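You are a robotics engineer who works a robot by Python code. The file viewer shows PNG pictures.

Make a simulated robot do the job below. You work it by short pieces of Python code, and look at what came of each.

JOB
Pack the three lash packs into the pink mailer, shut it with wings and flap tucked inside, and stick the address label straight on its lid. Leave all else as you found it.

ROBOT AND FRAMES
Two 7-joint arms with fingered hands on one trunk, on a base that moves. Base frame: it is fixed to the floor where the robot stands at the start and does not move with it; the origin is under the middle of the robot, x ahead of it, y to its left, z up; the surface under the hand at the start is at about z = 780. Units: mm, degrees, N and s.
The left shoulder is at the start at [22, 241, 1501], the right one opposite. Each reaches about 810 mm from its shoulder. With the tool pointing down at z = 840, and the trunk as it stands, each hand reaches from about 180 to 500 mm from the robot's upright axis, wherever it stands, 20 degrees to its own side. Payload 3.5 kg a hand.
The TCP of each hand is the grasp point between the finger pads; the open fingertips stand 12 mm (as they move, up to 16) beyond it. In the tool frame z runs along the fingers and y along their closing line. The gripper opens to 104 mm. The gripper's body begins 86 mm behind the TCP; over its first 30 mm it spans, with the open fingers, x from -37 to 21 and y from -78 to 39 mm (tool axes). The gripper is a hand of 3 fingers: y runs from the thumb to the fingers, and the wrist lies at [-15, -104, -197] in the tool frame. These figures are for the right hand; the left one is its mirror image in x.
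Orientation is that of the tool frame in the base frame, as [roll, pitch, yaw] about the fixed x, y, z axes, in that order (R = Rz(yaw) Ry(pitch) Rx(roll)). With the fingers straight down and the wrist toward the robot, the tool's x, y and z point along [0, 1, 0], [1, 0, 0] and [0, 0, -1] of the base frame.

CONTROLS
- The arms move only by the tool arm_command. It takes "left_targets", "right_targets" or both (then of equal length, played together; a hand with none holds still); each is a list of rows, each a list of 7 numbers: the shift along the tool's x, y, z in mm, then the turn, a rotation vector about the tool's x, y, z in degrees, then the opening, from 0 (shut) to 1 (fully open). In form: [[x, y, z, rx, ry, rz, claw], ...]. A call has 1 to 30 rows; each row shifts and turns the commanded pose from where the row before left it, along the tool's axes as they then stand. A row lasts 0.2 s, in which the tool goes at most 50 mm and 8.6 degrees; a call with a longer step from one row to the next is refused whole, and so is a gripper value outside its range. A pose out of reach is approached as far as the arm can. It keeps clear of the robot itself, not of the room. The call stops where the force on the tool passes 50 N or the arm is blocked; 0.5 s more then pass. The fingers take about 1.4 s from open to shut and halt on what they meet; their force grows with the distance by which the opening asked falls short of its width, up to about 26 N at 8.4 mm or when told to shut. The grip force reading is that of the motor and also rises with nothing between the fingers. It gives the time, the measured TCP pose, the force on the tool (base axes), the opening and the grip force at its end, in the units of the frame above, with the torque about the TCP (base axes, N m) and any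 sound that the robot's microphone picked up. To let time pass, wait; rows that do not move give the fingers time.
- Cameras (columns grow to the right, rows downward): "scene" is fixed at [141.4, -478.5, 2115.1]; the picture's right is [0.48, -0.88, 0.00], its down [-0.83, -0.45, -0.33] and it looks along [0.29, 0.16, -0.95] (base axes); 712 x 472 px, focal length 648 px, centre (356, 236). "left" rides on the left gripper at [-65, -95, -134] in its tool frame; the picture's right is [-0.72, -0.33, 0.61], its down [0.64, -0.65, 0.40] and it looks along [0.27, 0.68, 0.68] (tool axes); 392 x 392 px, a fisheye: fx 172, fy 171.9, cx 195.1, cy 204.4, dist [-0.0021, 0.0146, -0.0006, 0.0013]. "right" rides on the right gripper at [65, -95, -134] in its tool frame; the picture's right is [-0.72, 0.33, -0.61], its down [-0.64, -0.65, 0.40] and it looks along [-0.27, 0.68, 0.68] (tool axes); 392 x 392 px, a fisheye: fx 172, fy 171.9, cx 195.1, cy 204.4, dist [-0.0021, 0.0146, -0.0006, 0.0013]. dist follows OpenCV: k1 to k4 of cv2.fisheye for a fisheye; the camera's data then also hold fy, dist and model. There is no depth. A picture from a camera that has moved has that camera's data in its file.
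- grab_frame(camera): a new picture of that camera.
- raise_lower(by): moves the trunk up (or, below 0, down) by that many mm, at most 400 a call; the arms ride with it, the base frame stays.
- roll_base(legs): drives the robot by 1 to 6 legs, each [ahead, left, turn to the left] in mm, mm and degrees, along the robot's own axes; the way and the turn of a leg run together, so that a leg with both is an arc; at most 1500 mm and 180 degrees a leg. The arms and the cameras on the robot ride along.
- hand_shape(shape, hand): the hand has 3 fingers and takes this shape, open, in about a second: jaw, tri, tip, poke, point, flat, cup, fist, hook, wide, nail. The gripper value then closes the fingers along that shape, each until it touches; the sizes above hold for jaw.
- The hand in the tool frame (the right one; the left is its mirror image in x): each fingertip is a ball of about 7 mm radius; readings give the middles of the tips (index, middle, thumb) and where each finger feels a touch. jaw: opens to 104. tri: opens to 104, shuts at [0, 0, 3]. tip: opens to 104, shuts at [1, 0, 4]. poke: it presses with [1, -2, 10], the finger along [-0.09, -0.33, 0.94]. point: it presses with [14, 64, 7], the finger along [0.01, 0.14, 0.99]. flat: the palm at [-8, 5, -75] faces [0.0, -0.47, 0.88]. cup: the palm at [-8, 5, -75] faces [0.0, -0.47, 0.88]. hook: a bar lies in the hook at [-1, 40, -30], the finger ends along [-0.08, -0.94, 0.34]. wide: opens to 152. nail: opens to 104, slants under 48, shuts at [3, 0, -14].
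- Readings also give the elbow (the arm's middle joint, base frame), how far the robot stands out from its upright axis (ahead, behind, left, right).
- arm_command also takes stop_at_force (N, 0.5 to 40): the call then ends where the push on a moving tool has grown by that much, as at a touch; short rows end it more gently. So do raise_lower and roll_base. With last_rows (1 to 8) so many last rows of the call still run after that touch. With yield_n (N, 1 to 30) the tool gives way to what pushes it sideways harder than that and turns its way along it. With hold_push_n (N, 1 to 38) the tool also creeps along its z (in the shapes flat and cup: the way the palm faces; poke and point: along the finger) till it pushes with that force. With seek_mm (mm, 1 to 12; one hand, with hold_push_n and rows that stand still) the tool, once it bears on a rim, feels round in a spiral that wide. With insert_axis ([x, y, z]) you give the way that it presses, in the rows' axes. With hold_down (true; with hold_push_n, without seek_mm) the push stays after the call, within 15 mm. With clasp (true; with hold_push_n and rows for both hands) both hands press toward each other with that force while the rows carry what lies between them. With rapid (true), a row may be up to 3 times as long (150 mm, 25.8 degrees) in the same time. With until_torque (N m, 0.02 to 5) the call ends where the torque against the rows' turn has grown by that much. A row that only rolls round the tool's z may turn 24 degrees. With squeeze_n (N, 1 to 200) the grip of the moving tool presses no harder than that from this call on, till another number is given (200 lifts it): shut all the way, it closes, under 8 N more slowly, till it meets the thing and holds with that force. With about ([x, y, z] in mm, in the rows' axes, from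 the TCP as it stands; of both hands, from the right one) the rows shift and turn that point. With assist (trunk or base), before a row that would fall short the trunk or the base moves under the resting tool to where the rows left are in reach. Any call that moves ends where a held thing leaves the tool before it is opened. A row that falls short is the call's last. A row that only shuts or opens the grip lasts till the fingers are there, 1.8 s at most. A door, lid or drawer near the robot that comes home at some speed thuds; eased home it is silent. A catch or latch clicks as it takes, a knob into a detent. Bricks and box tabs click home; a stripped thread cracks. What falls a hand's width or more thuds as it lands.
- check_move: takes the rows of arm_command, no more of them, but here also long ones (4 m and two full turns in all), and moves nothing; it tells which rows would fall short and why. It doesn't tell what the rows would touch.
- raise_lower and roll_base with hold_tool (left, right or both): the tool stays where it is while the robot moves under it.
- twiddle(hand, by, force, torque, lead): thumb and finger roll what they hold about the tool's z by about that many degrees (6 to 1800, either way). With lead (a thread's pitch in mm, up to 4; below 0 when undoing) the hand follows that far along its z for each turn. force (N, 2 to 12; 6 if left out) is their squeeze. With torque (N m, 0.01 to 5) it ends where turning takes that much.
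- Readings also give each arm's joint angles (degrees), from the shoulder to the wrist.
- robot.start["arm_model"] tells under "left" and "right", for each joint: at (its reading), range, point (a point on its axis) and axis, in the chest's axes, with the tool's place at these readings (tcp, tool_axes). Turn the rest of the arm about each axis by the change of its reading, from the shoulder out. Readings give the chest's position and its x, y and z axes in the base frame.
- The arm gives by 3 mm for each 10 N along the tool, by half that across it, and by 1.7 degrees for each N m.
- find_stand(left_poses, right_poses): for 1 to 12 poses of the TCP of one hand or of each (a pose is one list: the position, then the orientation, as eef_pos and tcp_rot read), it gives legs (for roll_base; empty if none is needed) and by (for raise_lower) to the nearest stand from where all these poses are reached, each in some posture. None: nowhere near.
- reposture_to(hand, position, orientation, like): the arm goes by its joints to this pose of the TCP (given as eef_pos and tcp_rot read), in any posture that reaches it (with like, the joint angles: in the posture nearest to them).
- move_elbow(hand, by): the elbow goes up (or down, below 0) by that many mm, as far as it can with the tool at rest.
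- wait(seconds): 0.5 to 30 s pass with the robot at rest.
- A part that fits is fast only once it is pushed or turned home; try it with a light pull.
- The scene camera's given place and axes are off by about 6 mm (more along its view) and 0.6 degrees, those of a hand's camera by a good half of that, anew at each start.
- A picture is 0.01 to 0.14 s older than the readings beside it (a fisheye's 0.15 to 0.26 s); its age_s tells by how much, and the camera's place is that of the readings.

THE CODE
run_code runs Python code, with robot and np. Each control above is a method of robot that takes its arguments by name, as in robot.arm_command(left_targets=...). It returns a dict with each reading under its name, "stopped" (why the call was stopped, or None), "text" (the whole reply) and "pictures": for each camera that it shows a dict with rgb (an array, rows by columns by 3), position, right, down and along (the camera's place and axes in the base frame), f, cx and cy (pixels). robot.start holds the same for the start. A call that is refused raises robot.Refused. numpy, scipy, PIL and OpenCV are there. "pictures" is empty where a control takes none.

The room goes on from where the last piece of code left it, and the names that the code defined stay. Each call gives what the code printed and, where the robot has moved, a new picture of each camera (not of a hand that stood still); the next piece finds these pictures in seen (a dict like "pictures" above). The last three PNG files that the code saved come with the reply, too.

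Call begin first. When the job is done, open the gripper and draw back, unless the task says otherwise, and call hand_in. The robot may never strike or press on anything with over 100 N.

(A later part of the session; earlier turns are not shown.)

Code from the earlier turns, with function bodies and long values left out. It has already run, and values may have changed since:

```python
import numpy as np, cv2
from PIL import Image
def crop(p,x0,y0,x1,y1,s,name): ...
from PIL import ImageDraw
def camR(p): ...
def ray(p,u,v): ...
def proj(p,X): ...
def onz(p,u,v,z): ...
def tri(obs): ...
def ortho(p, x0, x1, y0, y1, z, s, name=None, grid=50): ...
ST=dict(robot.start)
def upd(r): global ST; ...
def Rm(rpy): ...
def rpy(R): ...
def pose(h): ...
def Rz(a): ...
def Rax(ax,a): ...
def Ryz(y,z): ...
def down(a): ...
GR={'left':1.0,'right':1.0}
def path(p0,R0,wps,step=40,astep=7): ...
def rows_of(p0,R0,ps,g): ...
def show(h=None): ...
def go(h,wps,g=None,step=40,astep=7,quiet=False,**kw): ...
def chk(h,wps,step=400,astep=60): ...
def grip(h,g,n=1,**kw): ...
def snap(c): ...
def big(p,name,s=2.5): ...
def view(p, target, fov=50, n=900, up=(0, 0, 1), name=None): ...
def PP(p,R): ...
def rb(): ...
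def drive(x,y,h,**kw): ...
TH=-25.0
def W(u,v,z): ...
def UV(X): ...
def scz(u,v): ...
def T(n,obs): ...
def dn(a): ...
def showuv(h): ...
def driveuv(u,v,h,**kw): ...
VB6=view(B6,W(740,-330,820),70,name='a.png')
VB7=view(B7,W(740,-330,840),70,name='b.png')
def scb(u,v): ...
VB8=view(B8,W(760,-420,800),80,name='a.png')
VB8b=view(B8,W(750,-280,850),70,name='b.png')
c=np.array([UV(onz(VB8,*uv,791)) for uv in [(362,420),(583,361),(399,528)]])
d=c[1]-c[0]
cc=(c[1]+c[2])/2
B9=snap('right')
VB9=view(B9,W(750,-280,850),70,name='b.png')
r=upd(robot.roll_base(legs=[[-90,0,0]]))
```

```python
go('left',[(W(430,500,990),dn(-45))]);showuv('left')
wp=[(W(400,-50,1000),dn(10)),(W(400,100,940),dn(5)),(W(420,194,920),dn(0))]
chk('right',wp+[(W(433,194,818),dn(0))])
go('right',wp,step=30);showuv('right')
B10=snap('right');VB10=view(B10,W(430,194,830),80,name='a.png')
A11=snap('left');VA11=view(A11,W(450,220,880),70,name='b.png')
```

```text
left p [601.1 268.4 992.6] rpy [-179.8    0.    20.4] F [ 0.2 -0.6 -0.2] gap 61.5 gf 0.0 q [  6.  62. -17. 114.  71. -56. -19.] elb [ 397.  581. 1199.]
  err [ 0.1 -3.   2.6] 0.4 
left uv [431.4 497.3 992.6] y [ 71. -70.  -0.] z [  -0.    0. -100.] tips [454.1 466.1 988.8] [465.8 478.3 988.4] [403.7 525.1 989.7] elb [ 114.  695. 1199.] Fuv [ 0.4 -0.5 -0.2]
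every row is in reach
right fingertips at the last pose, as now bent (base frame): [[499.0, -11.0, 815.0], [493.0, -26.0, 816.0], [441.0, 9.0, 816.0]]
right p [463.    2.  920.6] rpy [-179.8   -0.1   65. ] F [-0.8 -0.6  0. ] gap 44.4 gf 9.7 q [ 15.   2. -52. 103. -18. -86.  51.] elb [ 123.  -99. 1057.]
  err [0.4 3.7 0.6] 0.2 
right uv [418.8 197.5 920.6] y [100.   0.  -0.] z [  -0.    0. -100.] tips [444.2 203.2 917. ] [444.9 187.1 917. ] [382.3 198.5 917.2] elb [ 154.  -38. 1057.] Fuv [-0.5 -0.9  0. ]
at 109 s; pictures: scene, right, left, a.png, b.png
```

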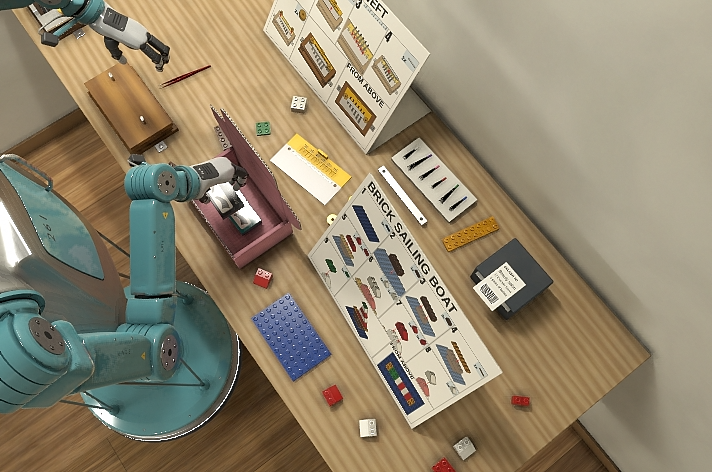

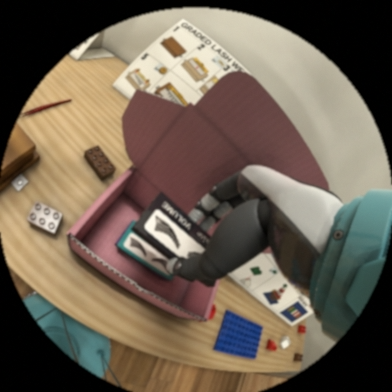

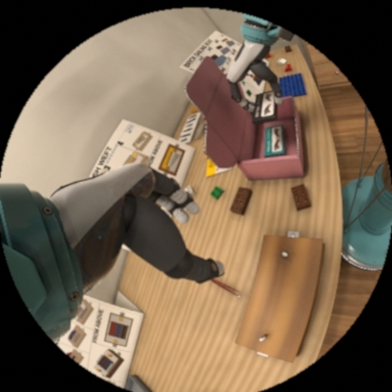

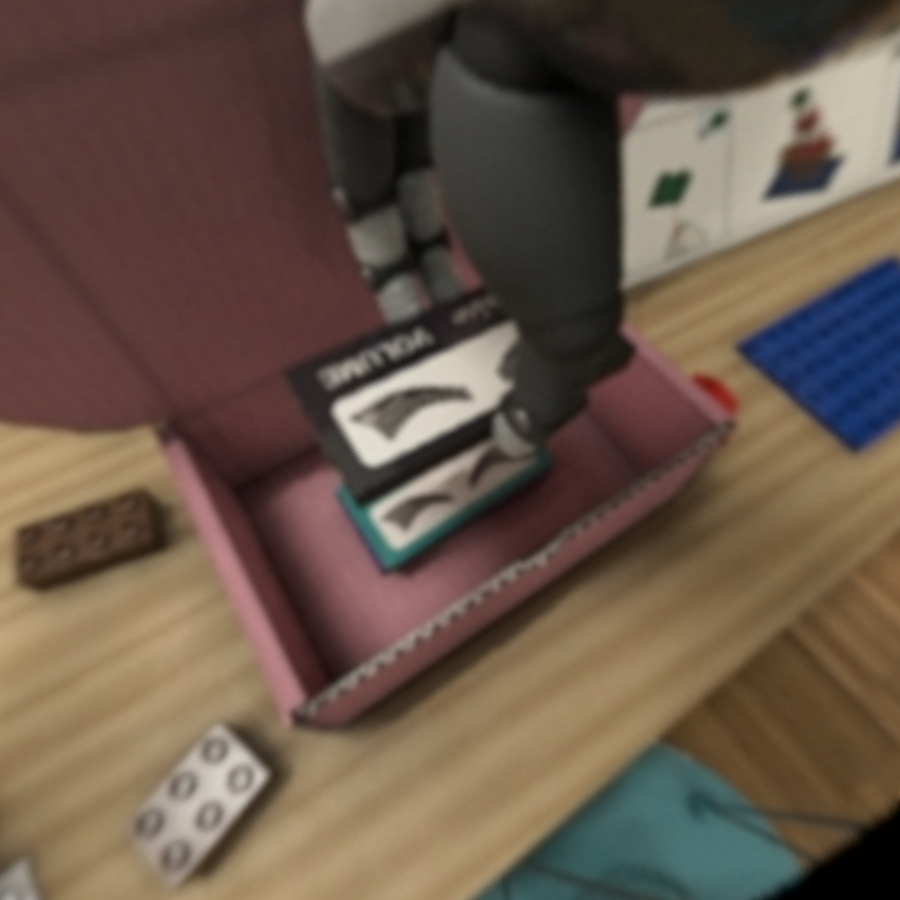

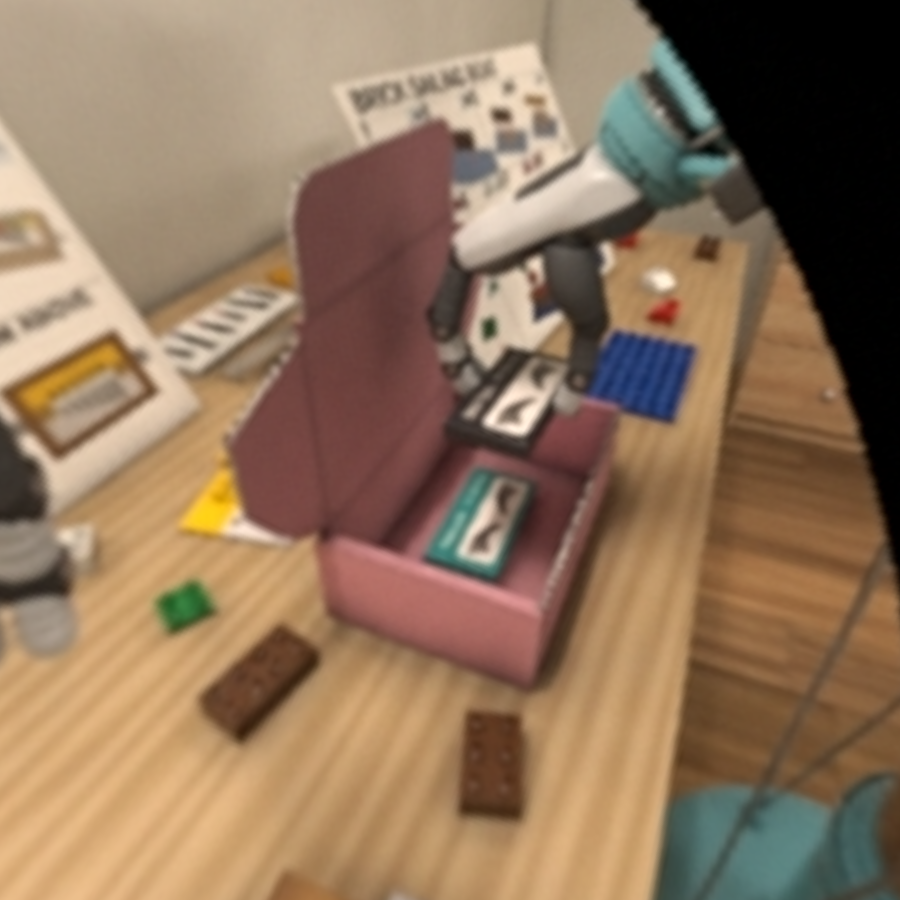

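```python
print([UV(onz(VB10,*uv,806)) for uv in [(337,493),(389,562),(552,460)]])
T('teal',[(VB10,337,493),(VA11,425,558)]);T('teal',[(VB10,389,562),(VA11,497,576)])
T('FL',[(VB10,292,722),(VA11,540,612)]);T('BL',[(VB10,163,432),(VA11,318,538)]);T('FR',[(VB10,735,425),(VA11,618,407)])
go('right',[(W(434,192,840),dn(0))],step=20)
go('right',[(W(434,192,810),dn(0))],step=3,stop_at_force=2.5)
showuv('right');print(ST.get('right_touch'))
p,R=pose('right')
if p[2]<822:
    grip('right',0.6)
    go('right',[(W(430,192,850),None)],step=15,quiet=True)
    go('right',[(W(410,192,930),None)],step=30,quiet=True)
B11=snap('right');VB11=view(B11,W(430,194,830),80,name='a.png')
A12=snap('left');VA12=view(A12,W(450,220,880),70,name='b.png')
```

```text
[array([451.4, 248.7, 806. ]), array([405.6, 244.3, 806. ]), array([407.2, 144.8, 806. ])]
teal uvz [454.3 248.4 804.8] xyz [516.7  33.1 804.8] [array([-1.6, -3.6]), array([2.3, 1.9])]
teal uvz [405.5 244.3 806.7] xyz [470.7  50.  806.7] [array([-0.1, -0.1]), array([0.1, 0.1])]
FL uvz [360.8 301.6 857.1] xyz [454.4 120.9 857.1] [array([-2.4, -5.1]), array([3.2, 1.5])]
BL uvz [497.3 301.9 854.5] xyz [578.3  63.5 854.5] [array([-2.4, -5.7]), array([2.9, 3.4])]
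FR uvz [364.1  89.5 855.5] xyz [367.8 -72.8 855.5] [array([-4.5, -5.6]), array([3.8, 1.5])]
right p [475.2 -11.8 839.1] rpy [179.8   0.1  65.1] F [ 0.1 -0.3  0.1] gap 44.2 gf 10.1 q [ 15.   3. -53.  86. -19. -70.  57.] elb [ 120. -104. 1058.]
  err [ 0.7 -2.4 -0.9] 0.2 
STOPPED stopped in row 10 (right hand): the force on the tool changed by as much as was asked; the commanded pose now lies on the row's line, as far along as the tool got
right p [472.8  -9.5 818.5] rpy [179.9   0.1  65.1] F [-0.3  0.2  0.7] gap 44.2 gf 10.2 q [ 15.   2. -53.  82. -20. -66.  59.] elb [ 122.  -96. 1056.]
  err [-1.7 -0.1  8.5] 0.2 
right uv [432.5 191.2 818.5] y [100.   0.   0.] z [   0.   -0. -100.] tips [457.9 196.9 815. ] [458.6 180.8 815.1] [397.  191.8 816.1] elb [ 151.  -35. 1056.] Fuv [-0.4  0.1  0.7]
[[6.1, 21.1, 3.7], [-10.4, 20.7, 3.5], [0.1, -31.1, 3.4]]
right p [472.   -8.8 817.5] rpy [179.8   0.1  65.1] F [-0.7  1.   0.3] gap 63.6 gf 0.0 q [ 14.   2. -53.  81. -20. -66.  59.] elb [ 122.  -96. 1056.]
at 116 s; pictures: scene, right, a.png, b.png
```

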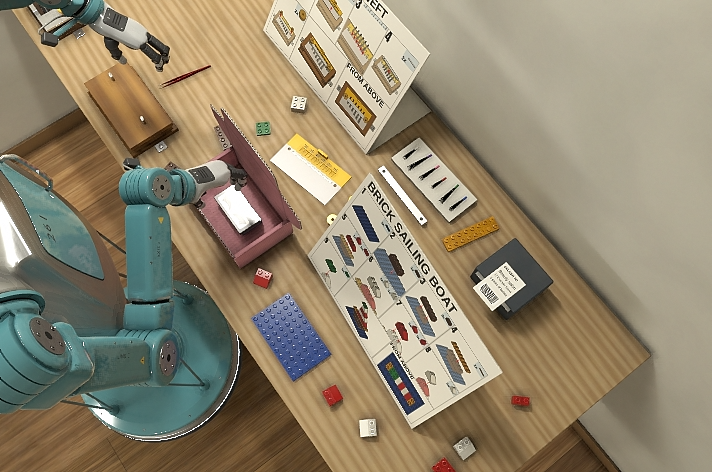

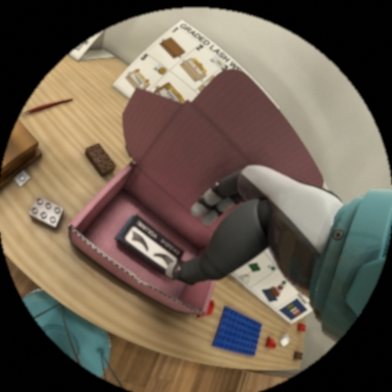

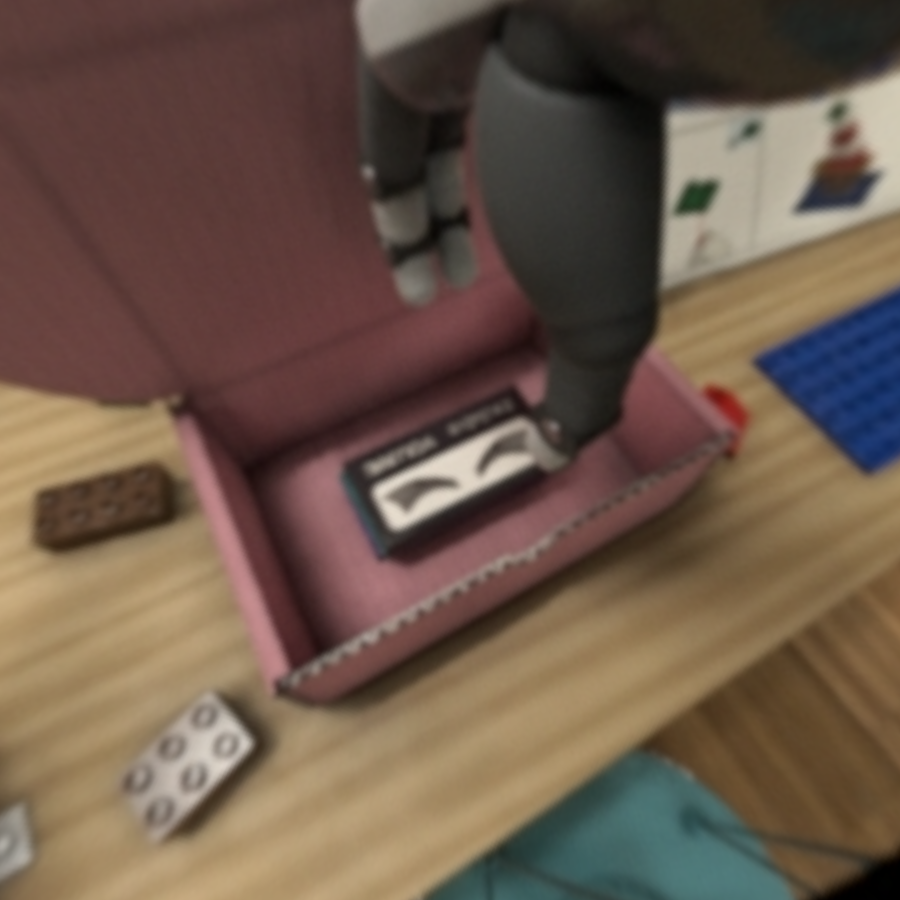

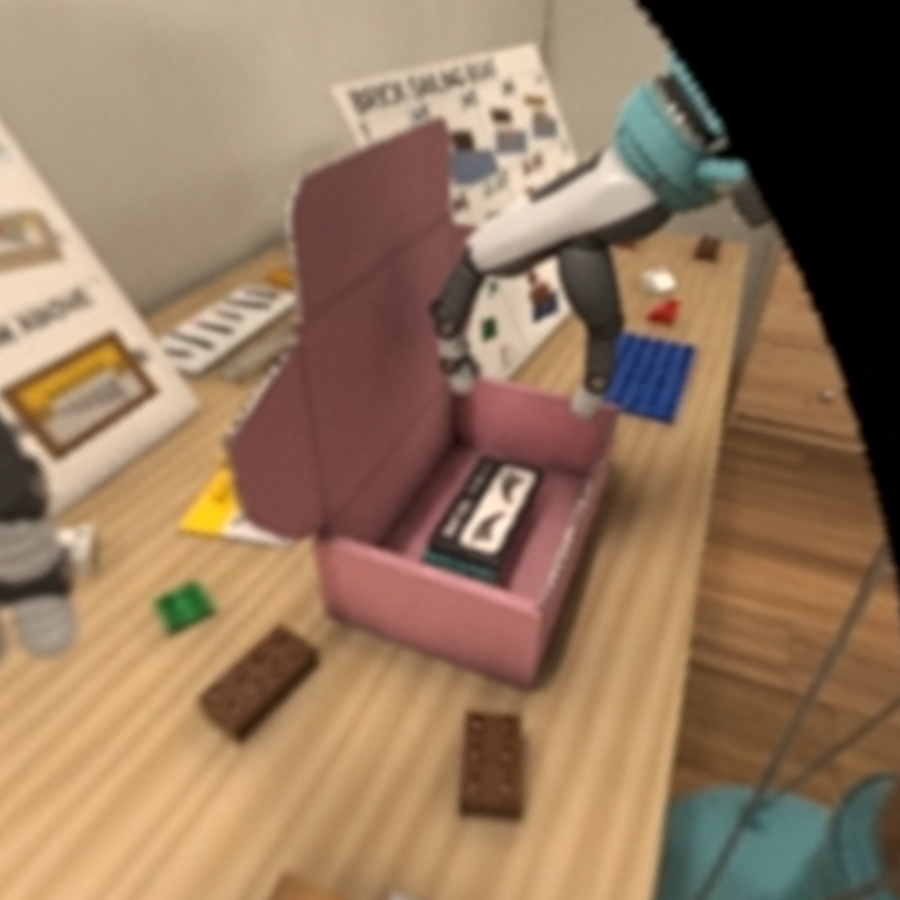

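```python
go('right',[(W(380,60,930),dn(25))]);showuv('right')
B12=snap('right')
go('left',[(W(400,360,930),dn(-25))]);showuv('left')
A13=snap('left')
def plane_view(p,O,e1,e2,r1,r2,s,name=None,grid=20):
    # O,e1 (right),e2 (up) in uv frame
    a=np.arange(r1[0],r1[1],1/s);b=np.arange(r2[1],r2[0],-1/s)
    Aa,Bb=np.meshgrid(a,b)
    X=np.array(O)+Aa[...,None]*np.array(e1)+Bb[...,None]*np.array(e2)
    uv=proj(p,X@Rz(TH).T).astype(np.float32)
    im=Image.fromarray(cv2.remap(p['rgb'],uv[...,0],uv[...,1],cv2.INTER_CUBIC));d=ImageDraw.Draw(im,'RGBA')
    if grid:
        for x in range(int(np.ceil(r1[0]/grid))*grid,int(r1[1])+1,grid):
            d.line([((x-r1[0])*s,0),((x-r1[0])*s,im.height)],fill=(0,255,255,50));d.text(((x-r1[0])*s+2,2),str(x),fill=(0,0,255))
        for y in range(int(np.ceil(r2[0]/grid))*grid,int(r2[1])+1,grid):
            d.line([(0,(r2[1]-y)*s),(im.width,(r2[1]-y)*s)],fill=(0,255,255,50));d.text((2,(r2[1]-y)*s),str(y),fill=(0,0,255))
    if name: im.save(name)
    return im
al=np.radians(93)
plane_view(B12,[497,195,853],[0,-1,0],[-np.cos(al),0,np.sin(al)],(-180,180),(-40,230),3,'a.png')
plane_view(A13,[497,195,853],[0,-1,0],[-np.cos(al),0,np.sin(al)],(-180,180),(-40,230),3,'b.png')
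```

```text
right p [ 372.5 -103.8  932.8] rpy [-179.9    0.4   89.8] F [ 0.1 -1.4  0.9] gap 63.6 gf 0.1 q [  9.  36. -44. 126.  12. -70.  31.] elb [  20. -242. 1094.]
  err [2.7 2.4 2.8] 0.5 
right uv [381.5  63.4 932.8] y [91. 42. -0.] z [   0.   -1. -100.] tips [413.6  85.2 929. ] [421.5  69.7 929. ] [345.1  46.9 929.7] elb [ 120. -211. 1094.] Fuv [ 0.7 -1.2  0.9]
left p [512.9 157.2 930.6] rpy [179.8   0.   39.9] F [-0.5 -0.6 -0.7] gap 61.5 gf 0.0 q [  2.  35. -30. 124.  19. -67.  19.] elb [ 337.  502. 1093.]
  err [-1.8 -0.   0.6] 0.2 
left uv [398.4 359.2 930.6] y [ 91. -42.   0.] z [   0.   -0. -100.] tips [430.3 337.5 927. ] [437.3 352.8 926.6] [363.1 376.2 927.5] elb [  93.  597. 1093.] Fuv [-0.2 -0.8 -0.7]
at 119 s; pictures: scene, right, left, a.png, b.png
```

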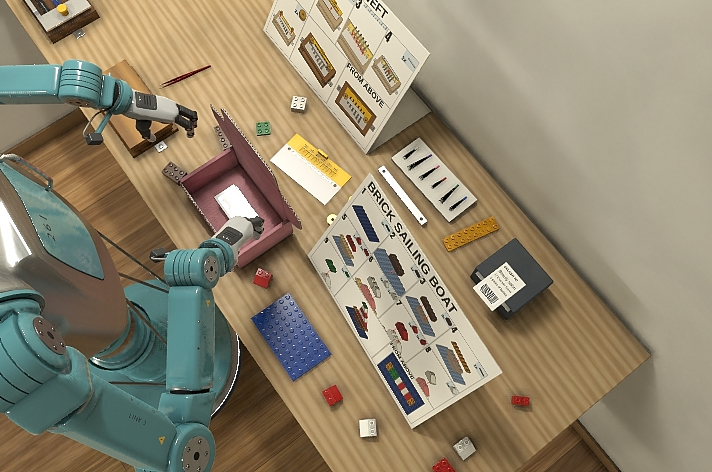

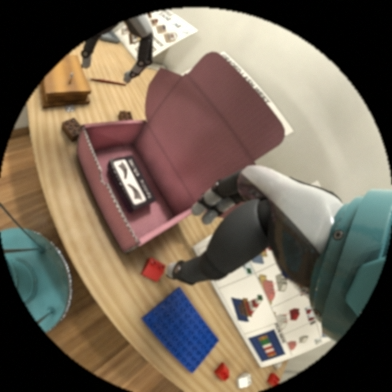

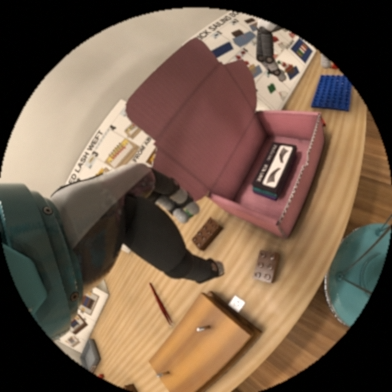

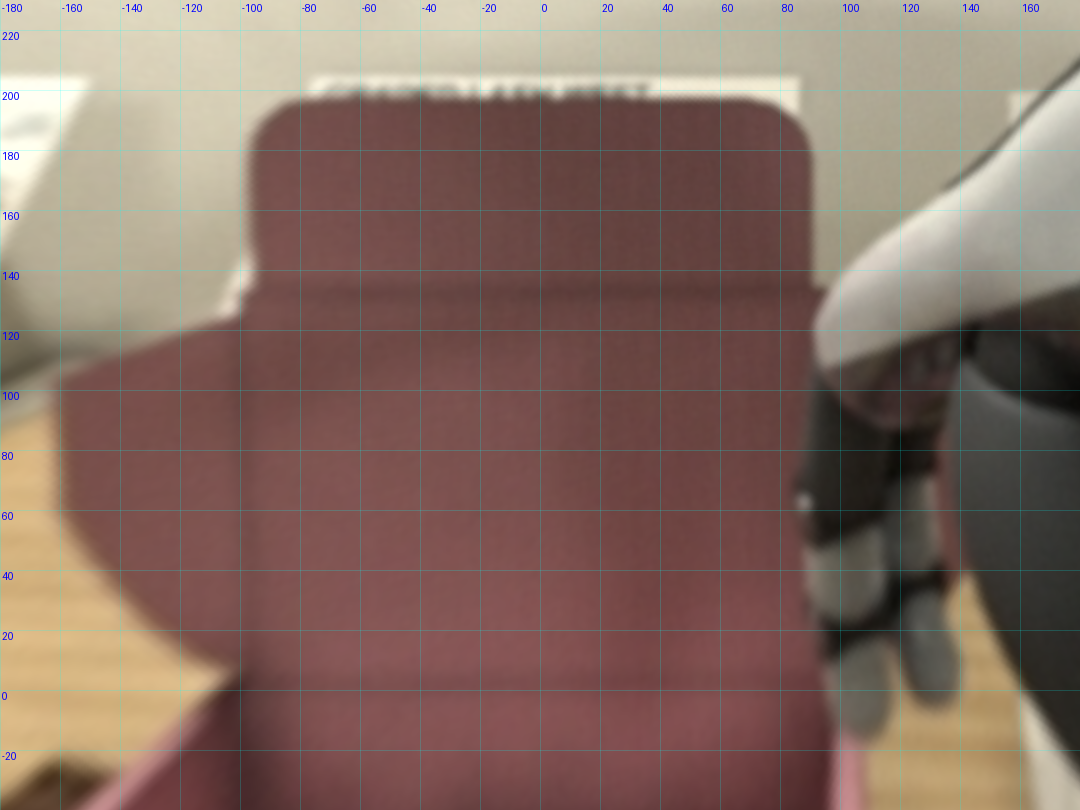

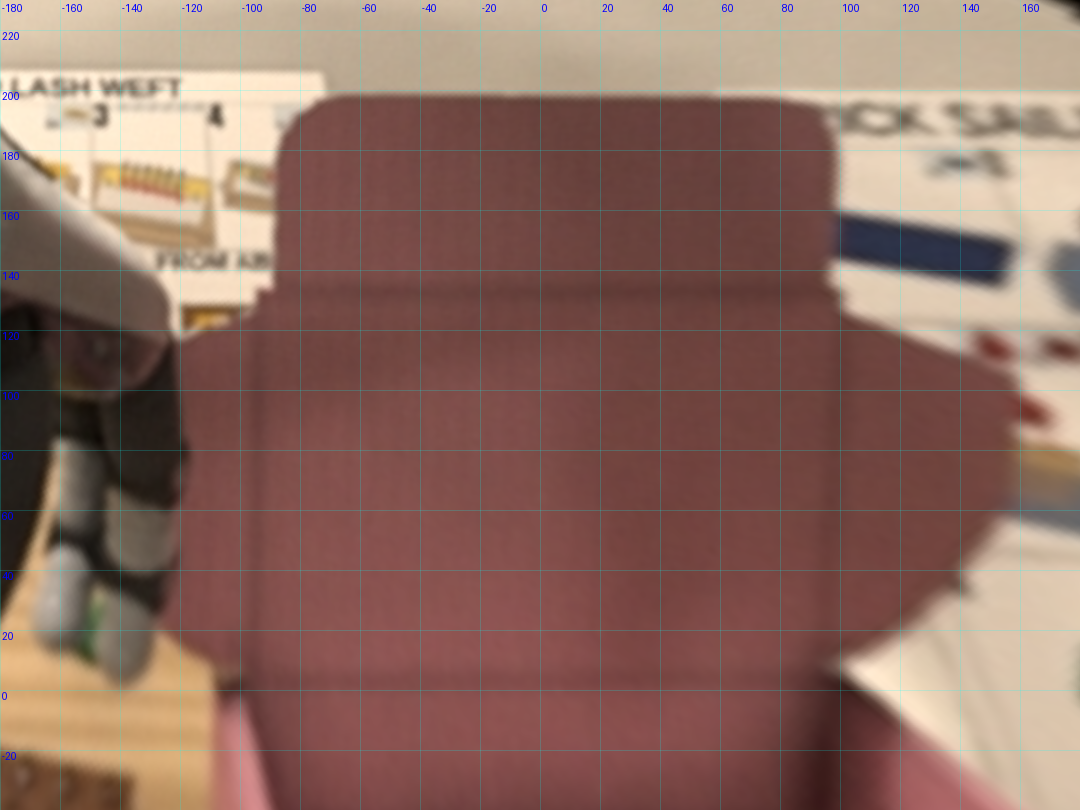

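```python
go('left',[(W(400,370,1000),dn(-20))],quiet=True)
r=upd(robot.hand_shape(shape='point',hand='left'));print(r['text'][:700]);GR['left']=1.0
showuv('left')
B13=snap('right');p,R=pose('left');view(B13,p+np.array([0,0,40]),50,name='a.png')
big(snap('left'),'b.png')
```

```text
time: 121.1
left_eef_pos: [520.3, 165.5, 1000.5]
left_tcp_rot: [-179.8, -0.3, 44.8]
left_wrist_force: [-0.5, 0.4, -0.3]
left_wrist_torque: [-0.01, -0.01, -0.01]
left_finger_gap: 95.9
left_grip_force: 0.0
left_shape: point
left_fingertips: [[-13.9, 64.2, -0.7], [10.0, -7.7, -51.2], [-17.9, 32.3, -27.7]]
left_joint angles: [6.8, 35.6, -25.7, 134.0, 22.1, -82.2, 24.1]
left_elbow: [359.6, 492.3, 1096.7]
right_eef_pos: [372.7, -103.8, 932.6]
right_tcp_rot: [-179.8, 0.4, 89.7]
right_wrist_force: [-0.9, 0.4, -0.2]
right_wrist_torque: [0.03, 0.03, -0.01]
right_finger_gap: 63.6
right_grip_force: 0.0
right_shape: jaw
right_fingertips: [[6.4, 38.3, 3.7], [-11.0, 39.0, 3.8], [0.3, -39.9, 3.2]]
right_joi
left uv [ 401.6  369.9 1000.5] y [ 94. -35.  -0.] z [  -0.    1. -100.] tips [ 457.1  334.7 1000.9] [ 397.9  381.6 1051.8] [ 425.8  341.8 1028. ] elb [ 118.  598. 1097.] Fuv [-0.6  0.2 -0.3]
at 121 s; pictures: scene, left, a.png, b.png
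```

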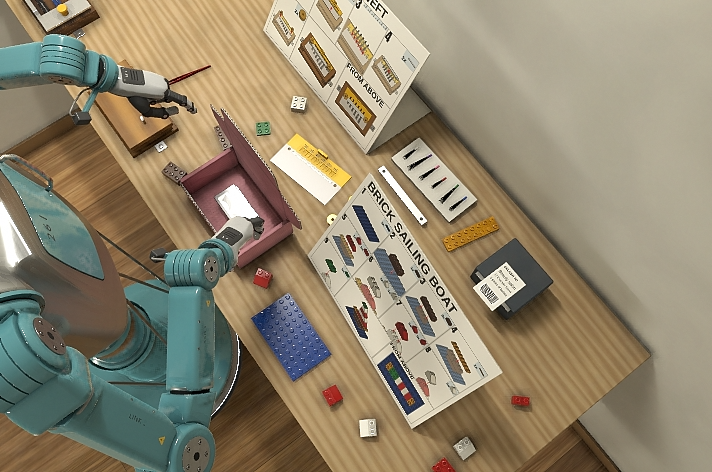

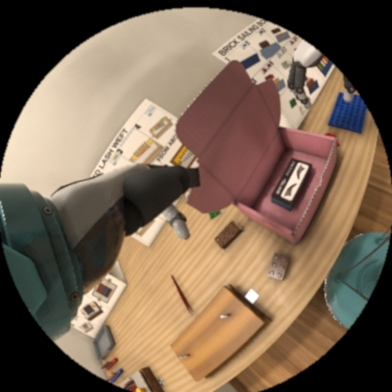

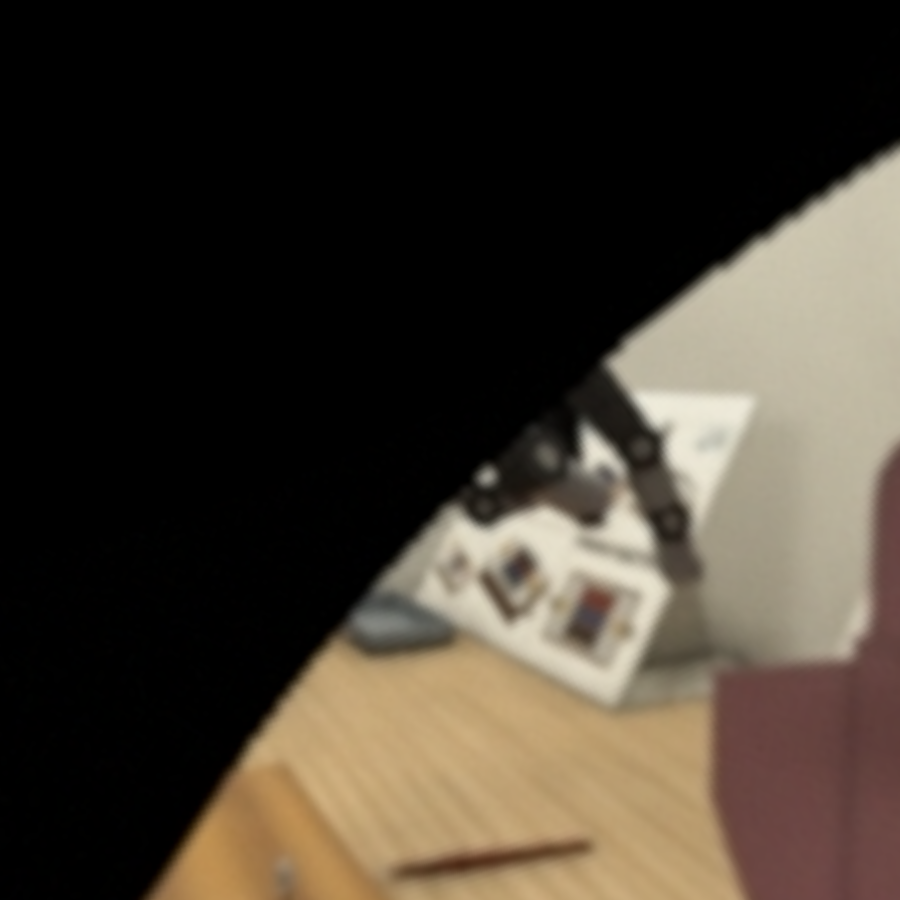

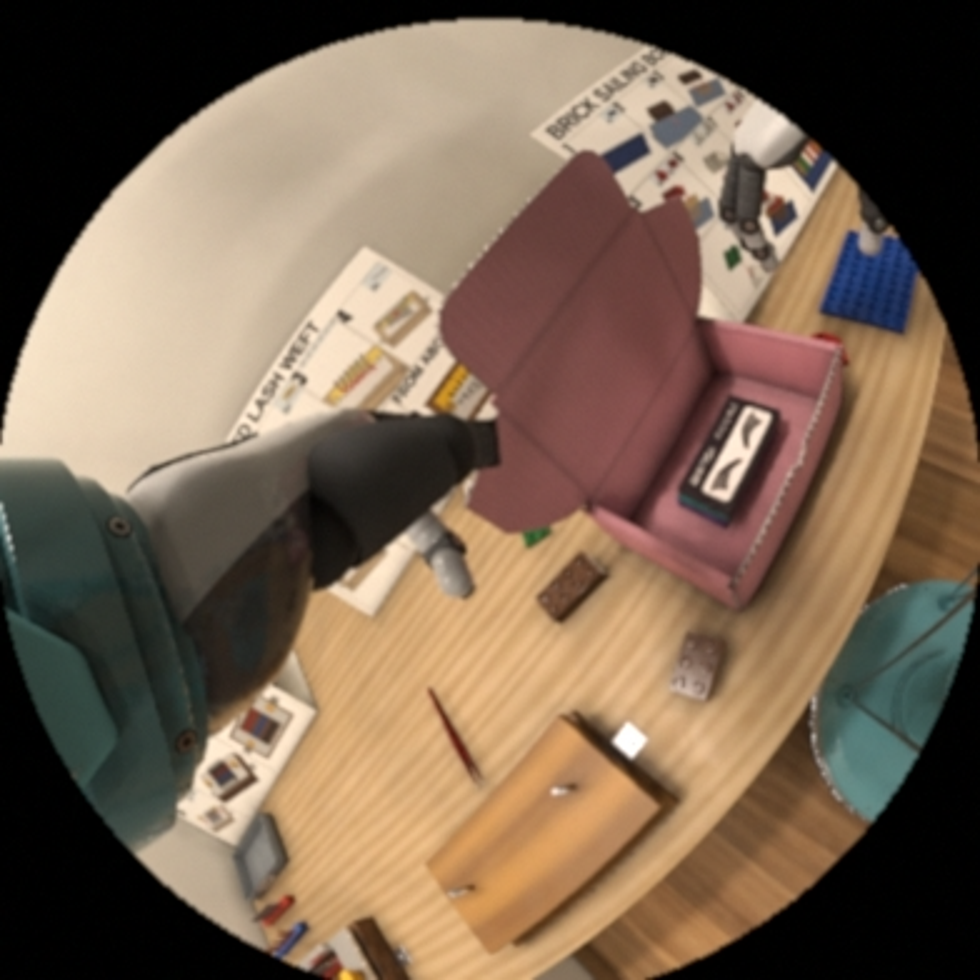

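```python
def Ruv(yaw,pitch=0,roll=0):
    # tool down, y along yaw (uv frame); pitch>0 lifts the wrist (tool z leans back to the thumb side); roll>0 leans the wrist to the tool's +x side
    y=np.array([1.,0,0]);z=np.array([0,0,-1.])
    M=Rz(yaw+TH)@Rax([1,0,0],-roll)@Rax([0,1,0],pitch)
    return Ryz(M@y,M@z)
TIP={'left':np.array([-13.9,64.2,-0.7]),'right':np.array([13.9,64.2,-0.7])}
def tipw(h,uvz,R): return (W(*uvz)-R@TIP[h],R)
def wingtip(side,C,phi,r=46,off=8.5,z=947):
    a=np.radians(phi);d=np.array([-np.sin(a),side*np.cos(a)]);n=np.array([np.cos(a),side*np.sin(a)])
    q=np.array(C)+r*d+off*n;return [q[0],q[1],z]
RL=Ruv(-25,12);print((Rz(-TH)@RL).round(2).tolist())
CL=(499,293)
go('right',[(W(360,90,950),dn(15))],quiet=True)
wp=[tipw('left',[470,400,1000],RL),tipw('left',[522,345,1000],RL),tipw('left',wingtip(1,CL,0,off=22),RL)]
chk('left',wp)
go('left',wp,step=20);showuv('left')
B14=snap('right');view(B14,W(480,280,930),60,name='a.png')
go('left',[tipw('left',wingtip(1,CL,a),RL) for a in range(0,51,10)],step=5);showuv('left')
B15=snap('right');view(B15,W(480,280,930),60,name='b.png')
crop(snap('scene'),140,60,340,280,4,'c.png')
```

```text
[[0.42, 0.89, -0.19], [0.91, -0.41, 0.09], [0.0, -0.21, -0.98]]
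every row is in reach
left fingertips at the last pose, as now bent (base frame): [[614.0, 90.0, 946.0], [596.0, 148.0, 1016.0], [595.0, 106.0, 979.0]]
left p [586.4 144.2 959.6] rpy [-168.     0.4   40.2] F [-0.6 -0.1 -0.3] gap 95.9 gf 0.0 q [ 24.  30. -32. 107.  34. -84.  13.] elb [ 421.  435. 1110.]
  err [ 0.8 -0.  -0.1] 0.4 
left uv [470.5 378.5 959.6] y [ 89. -41. -21.] z [-19.   8. -98.] tips [519.2 340.4 946.3] [ 479.3  384.4 1016.2] [495.5 346.8 979.4] elb [ 198.  572. 1110.] Fuv [-0.5 -0.3 -0.3]
left p [531.9 159.3 958.9] rpy [-168.2   -0.2   40.3] F [-0.4 -0.3  0.2] gap 95.9 gf 0.0 q [ 16.  32. -31. 120.  29. -86.  18.] elb [ 388.  458. 1100.]
  err [-2.6  2.2 -0.8] 0.4 
left uv [414.7 369.2 958.9] y [ 89. -41. -20.] z [-18.   9. -98.] tips [463.6 331.2 945.6] [ 423.1  374.6 1015.6] [439.6 337.4 978.6] elb [ 158.  579. 1100.] Fuv [-0.2 -0.4  0.2]
at 128 s; pictures: scene, right, left, a.png, b.png, c.png
```

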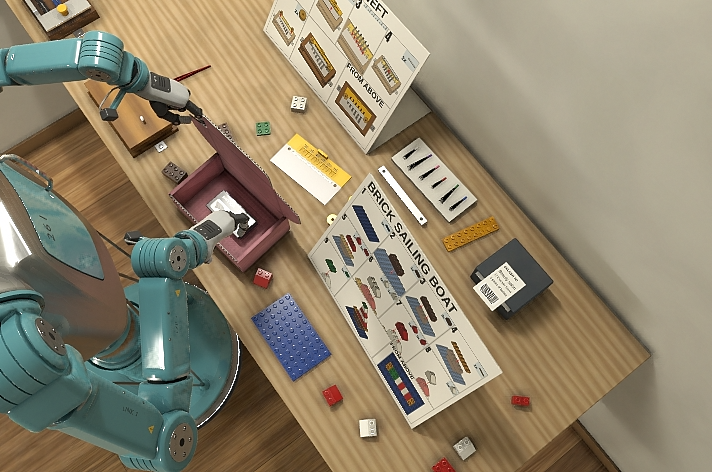

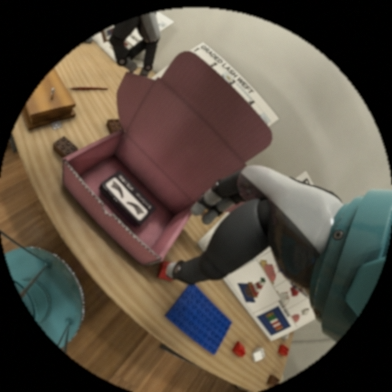

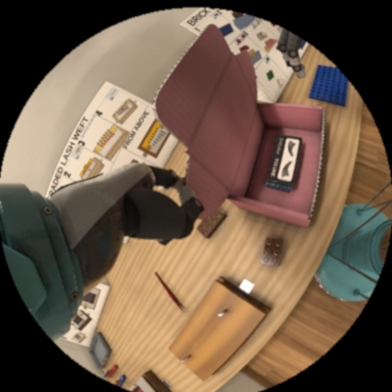

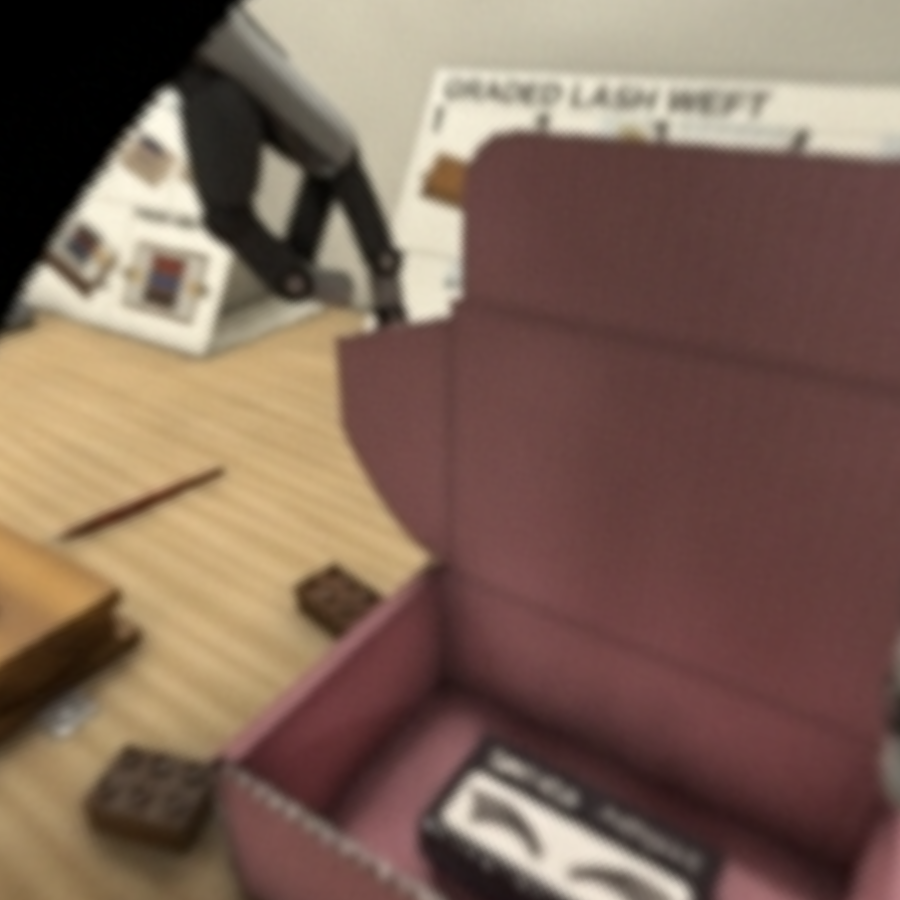

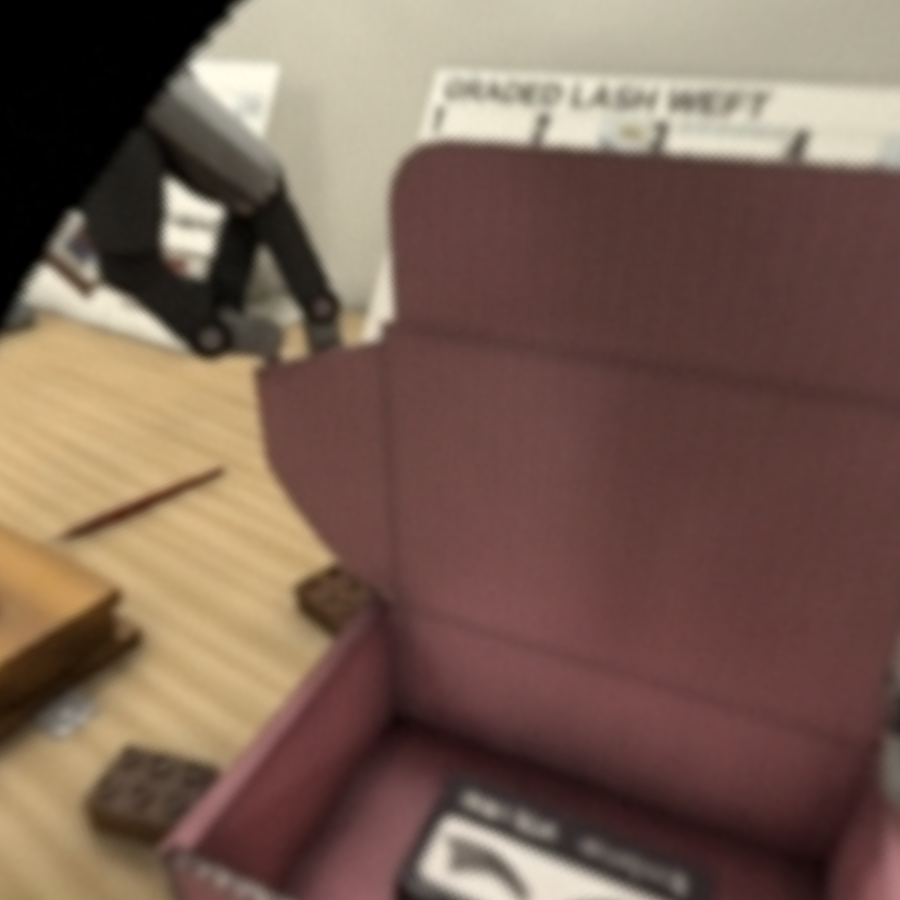

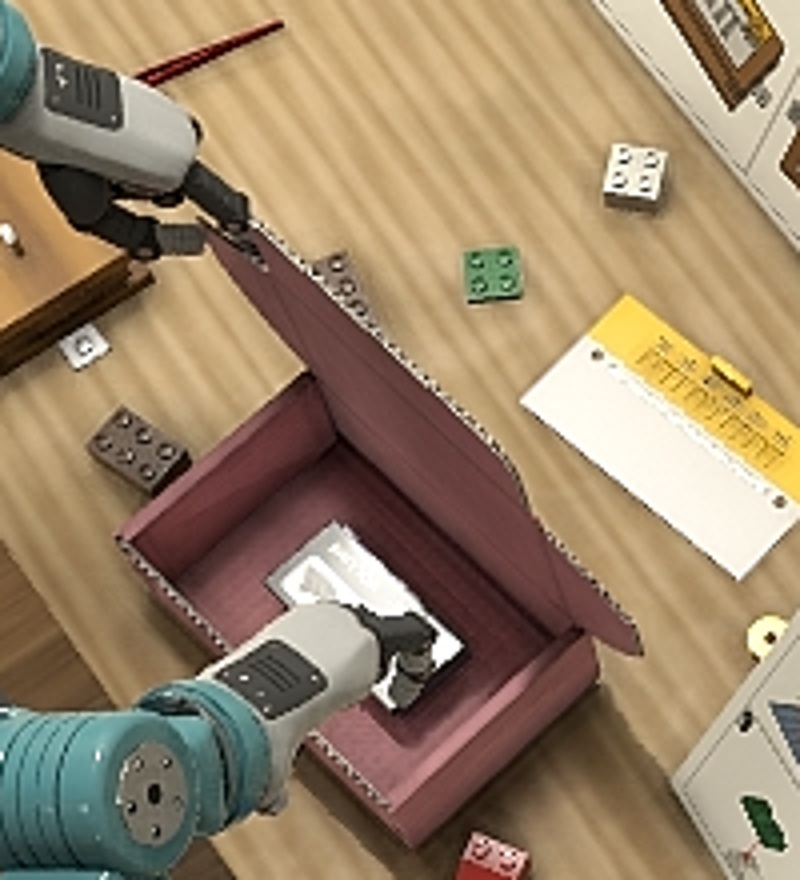

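```python
p,R=pose('left')
go('left',[(p+W(8,4,0),None),(p+W(8,4,50),None),(W(410,400,1000),Ruv(-25,0))],step=15)
go('right',[(W(350,20,950),dn(25))],quiet=True)
S1=snap('scene');B16=snap('right');A16=snap('left')
def overlay(p,segs,name,box=None,s=3):
    H,Wd=p['rgb'].shape[:2];box=box or (0,0,Wd,H)
    im=Image.fromarray(p['rgb']).crop(box).resize((int((box[2]-box[0])*s),int((box[3]-box[1])*s)),Image.BICUBIC);d=ImageDraw.Draw(im,'RGBA')
    for a,b in segs:
        X=np.linspace(a,b,12)@Rz(TH).T;uv=(proj(p,X)+0.5-box[:2])*s
        d.line([tuple(x) for x in uv],fill=(0,255,0,150),width=1)
    im.save(name)
crop(S1,140,80,340,300,4,'a.png')
VB16=view(B16,W(440,190,900),70,name='b.png');VA16=view(A16,W(440,190,900),70,name='c.png')
```

```text
left p [542.5 188.2 999.7] rpy [179.9  -0.1  39.9] F [-0.1 -0.4 -1. ] gap 95.9 gf 0.0 q [  6.  41. -20. 131.  32. -75.  17.] elb [ 365.  515. 1116.]
  err [ 1.9 -1.  -0.3] 0.2
at 131 s; pictures: scene, right, left, a.png, b.png, c.png
```

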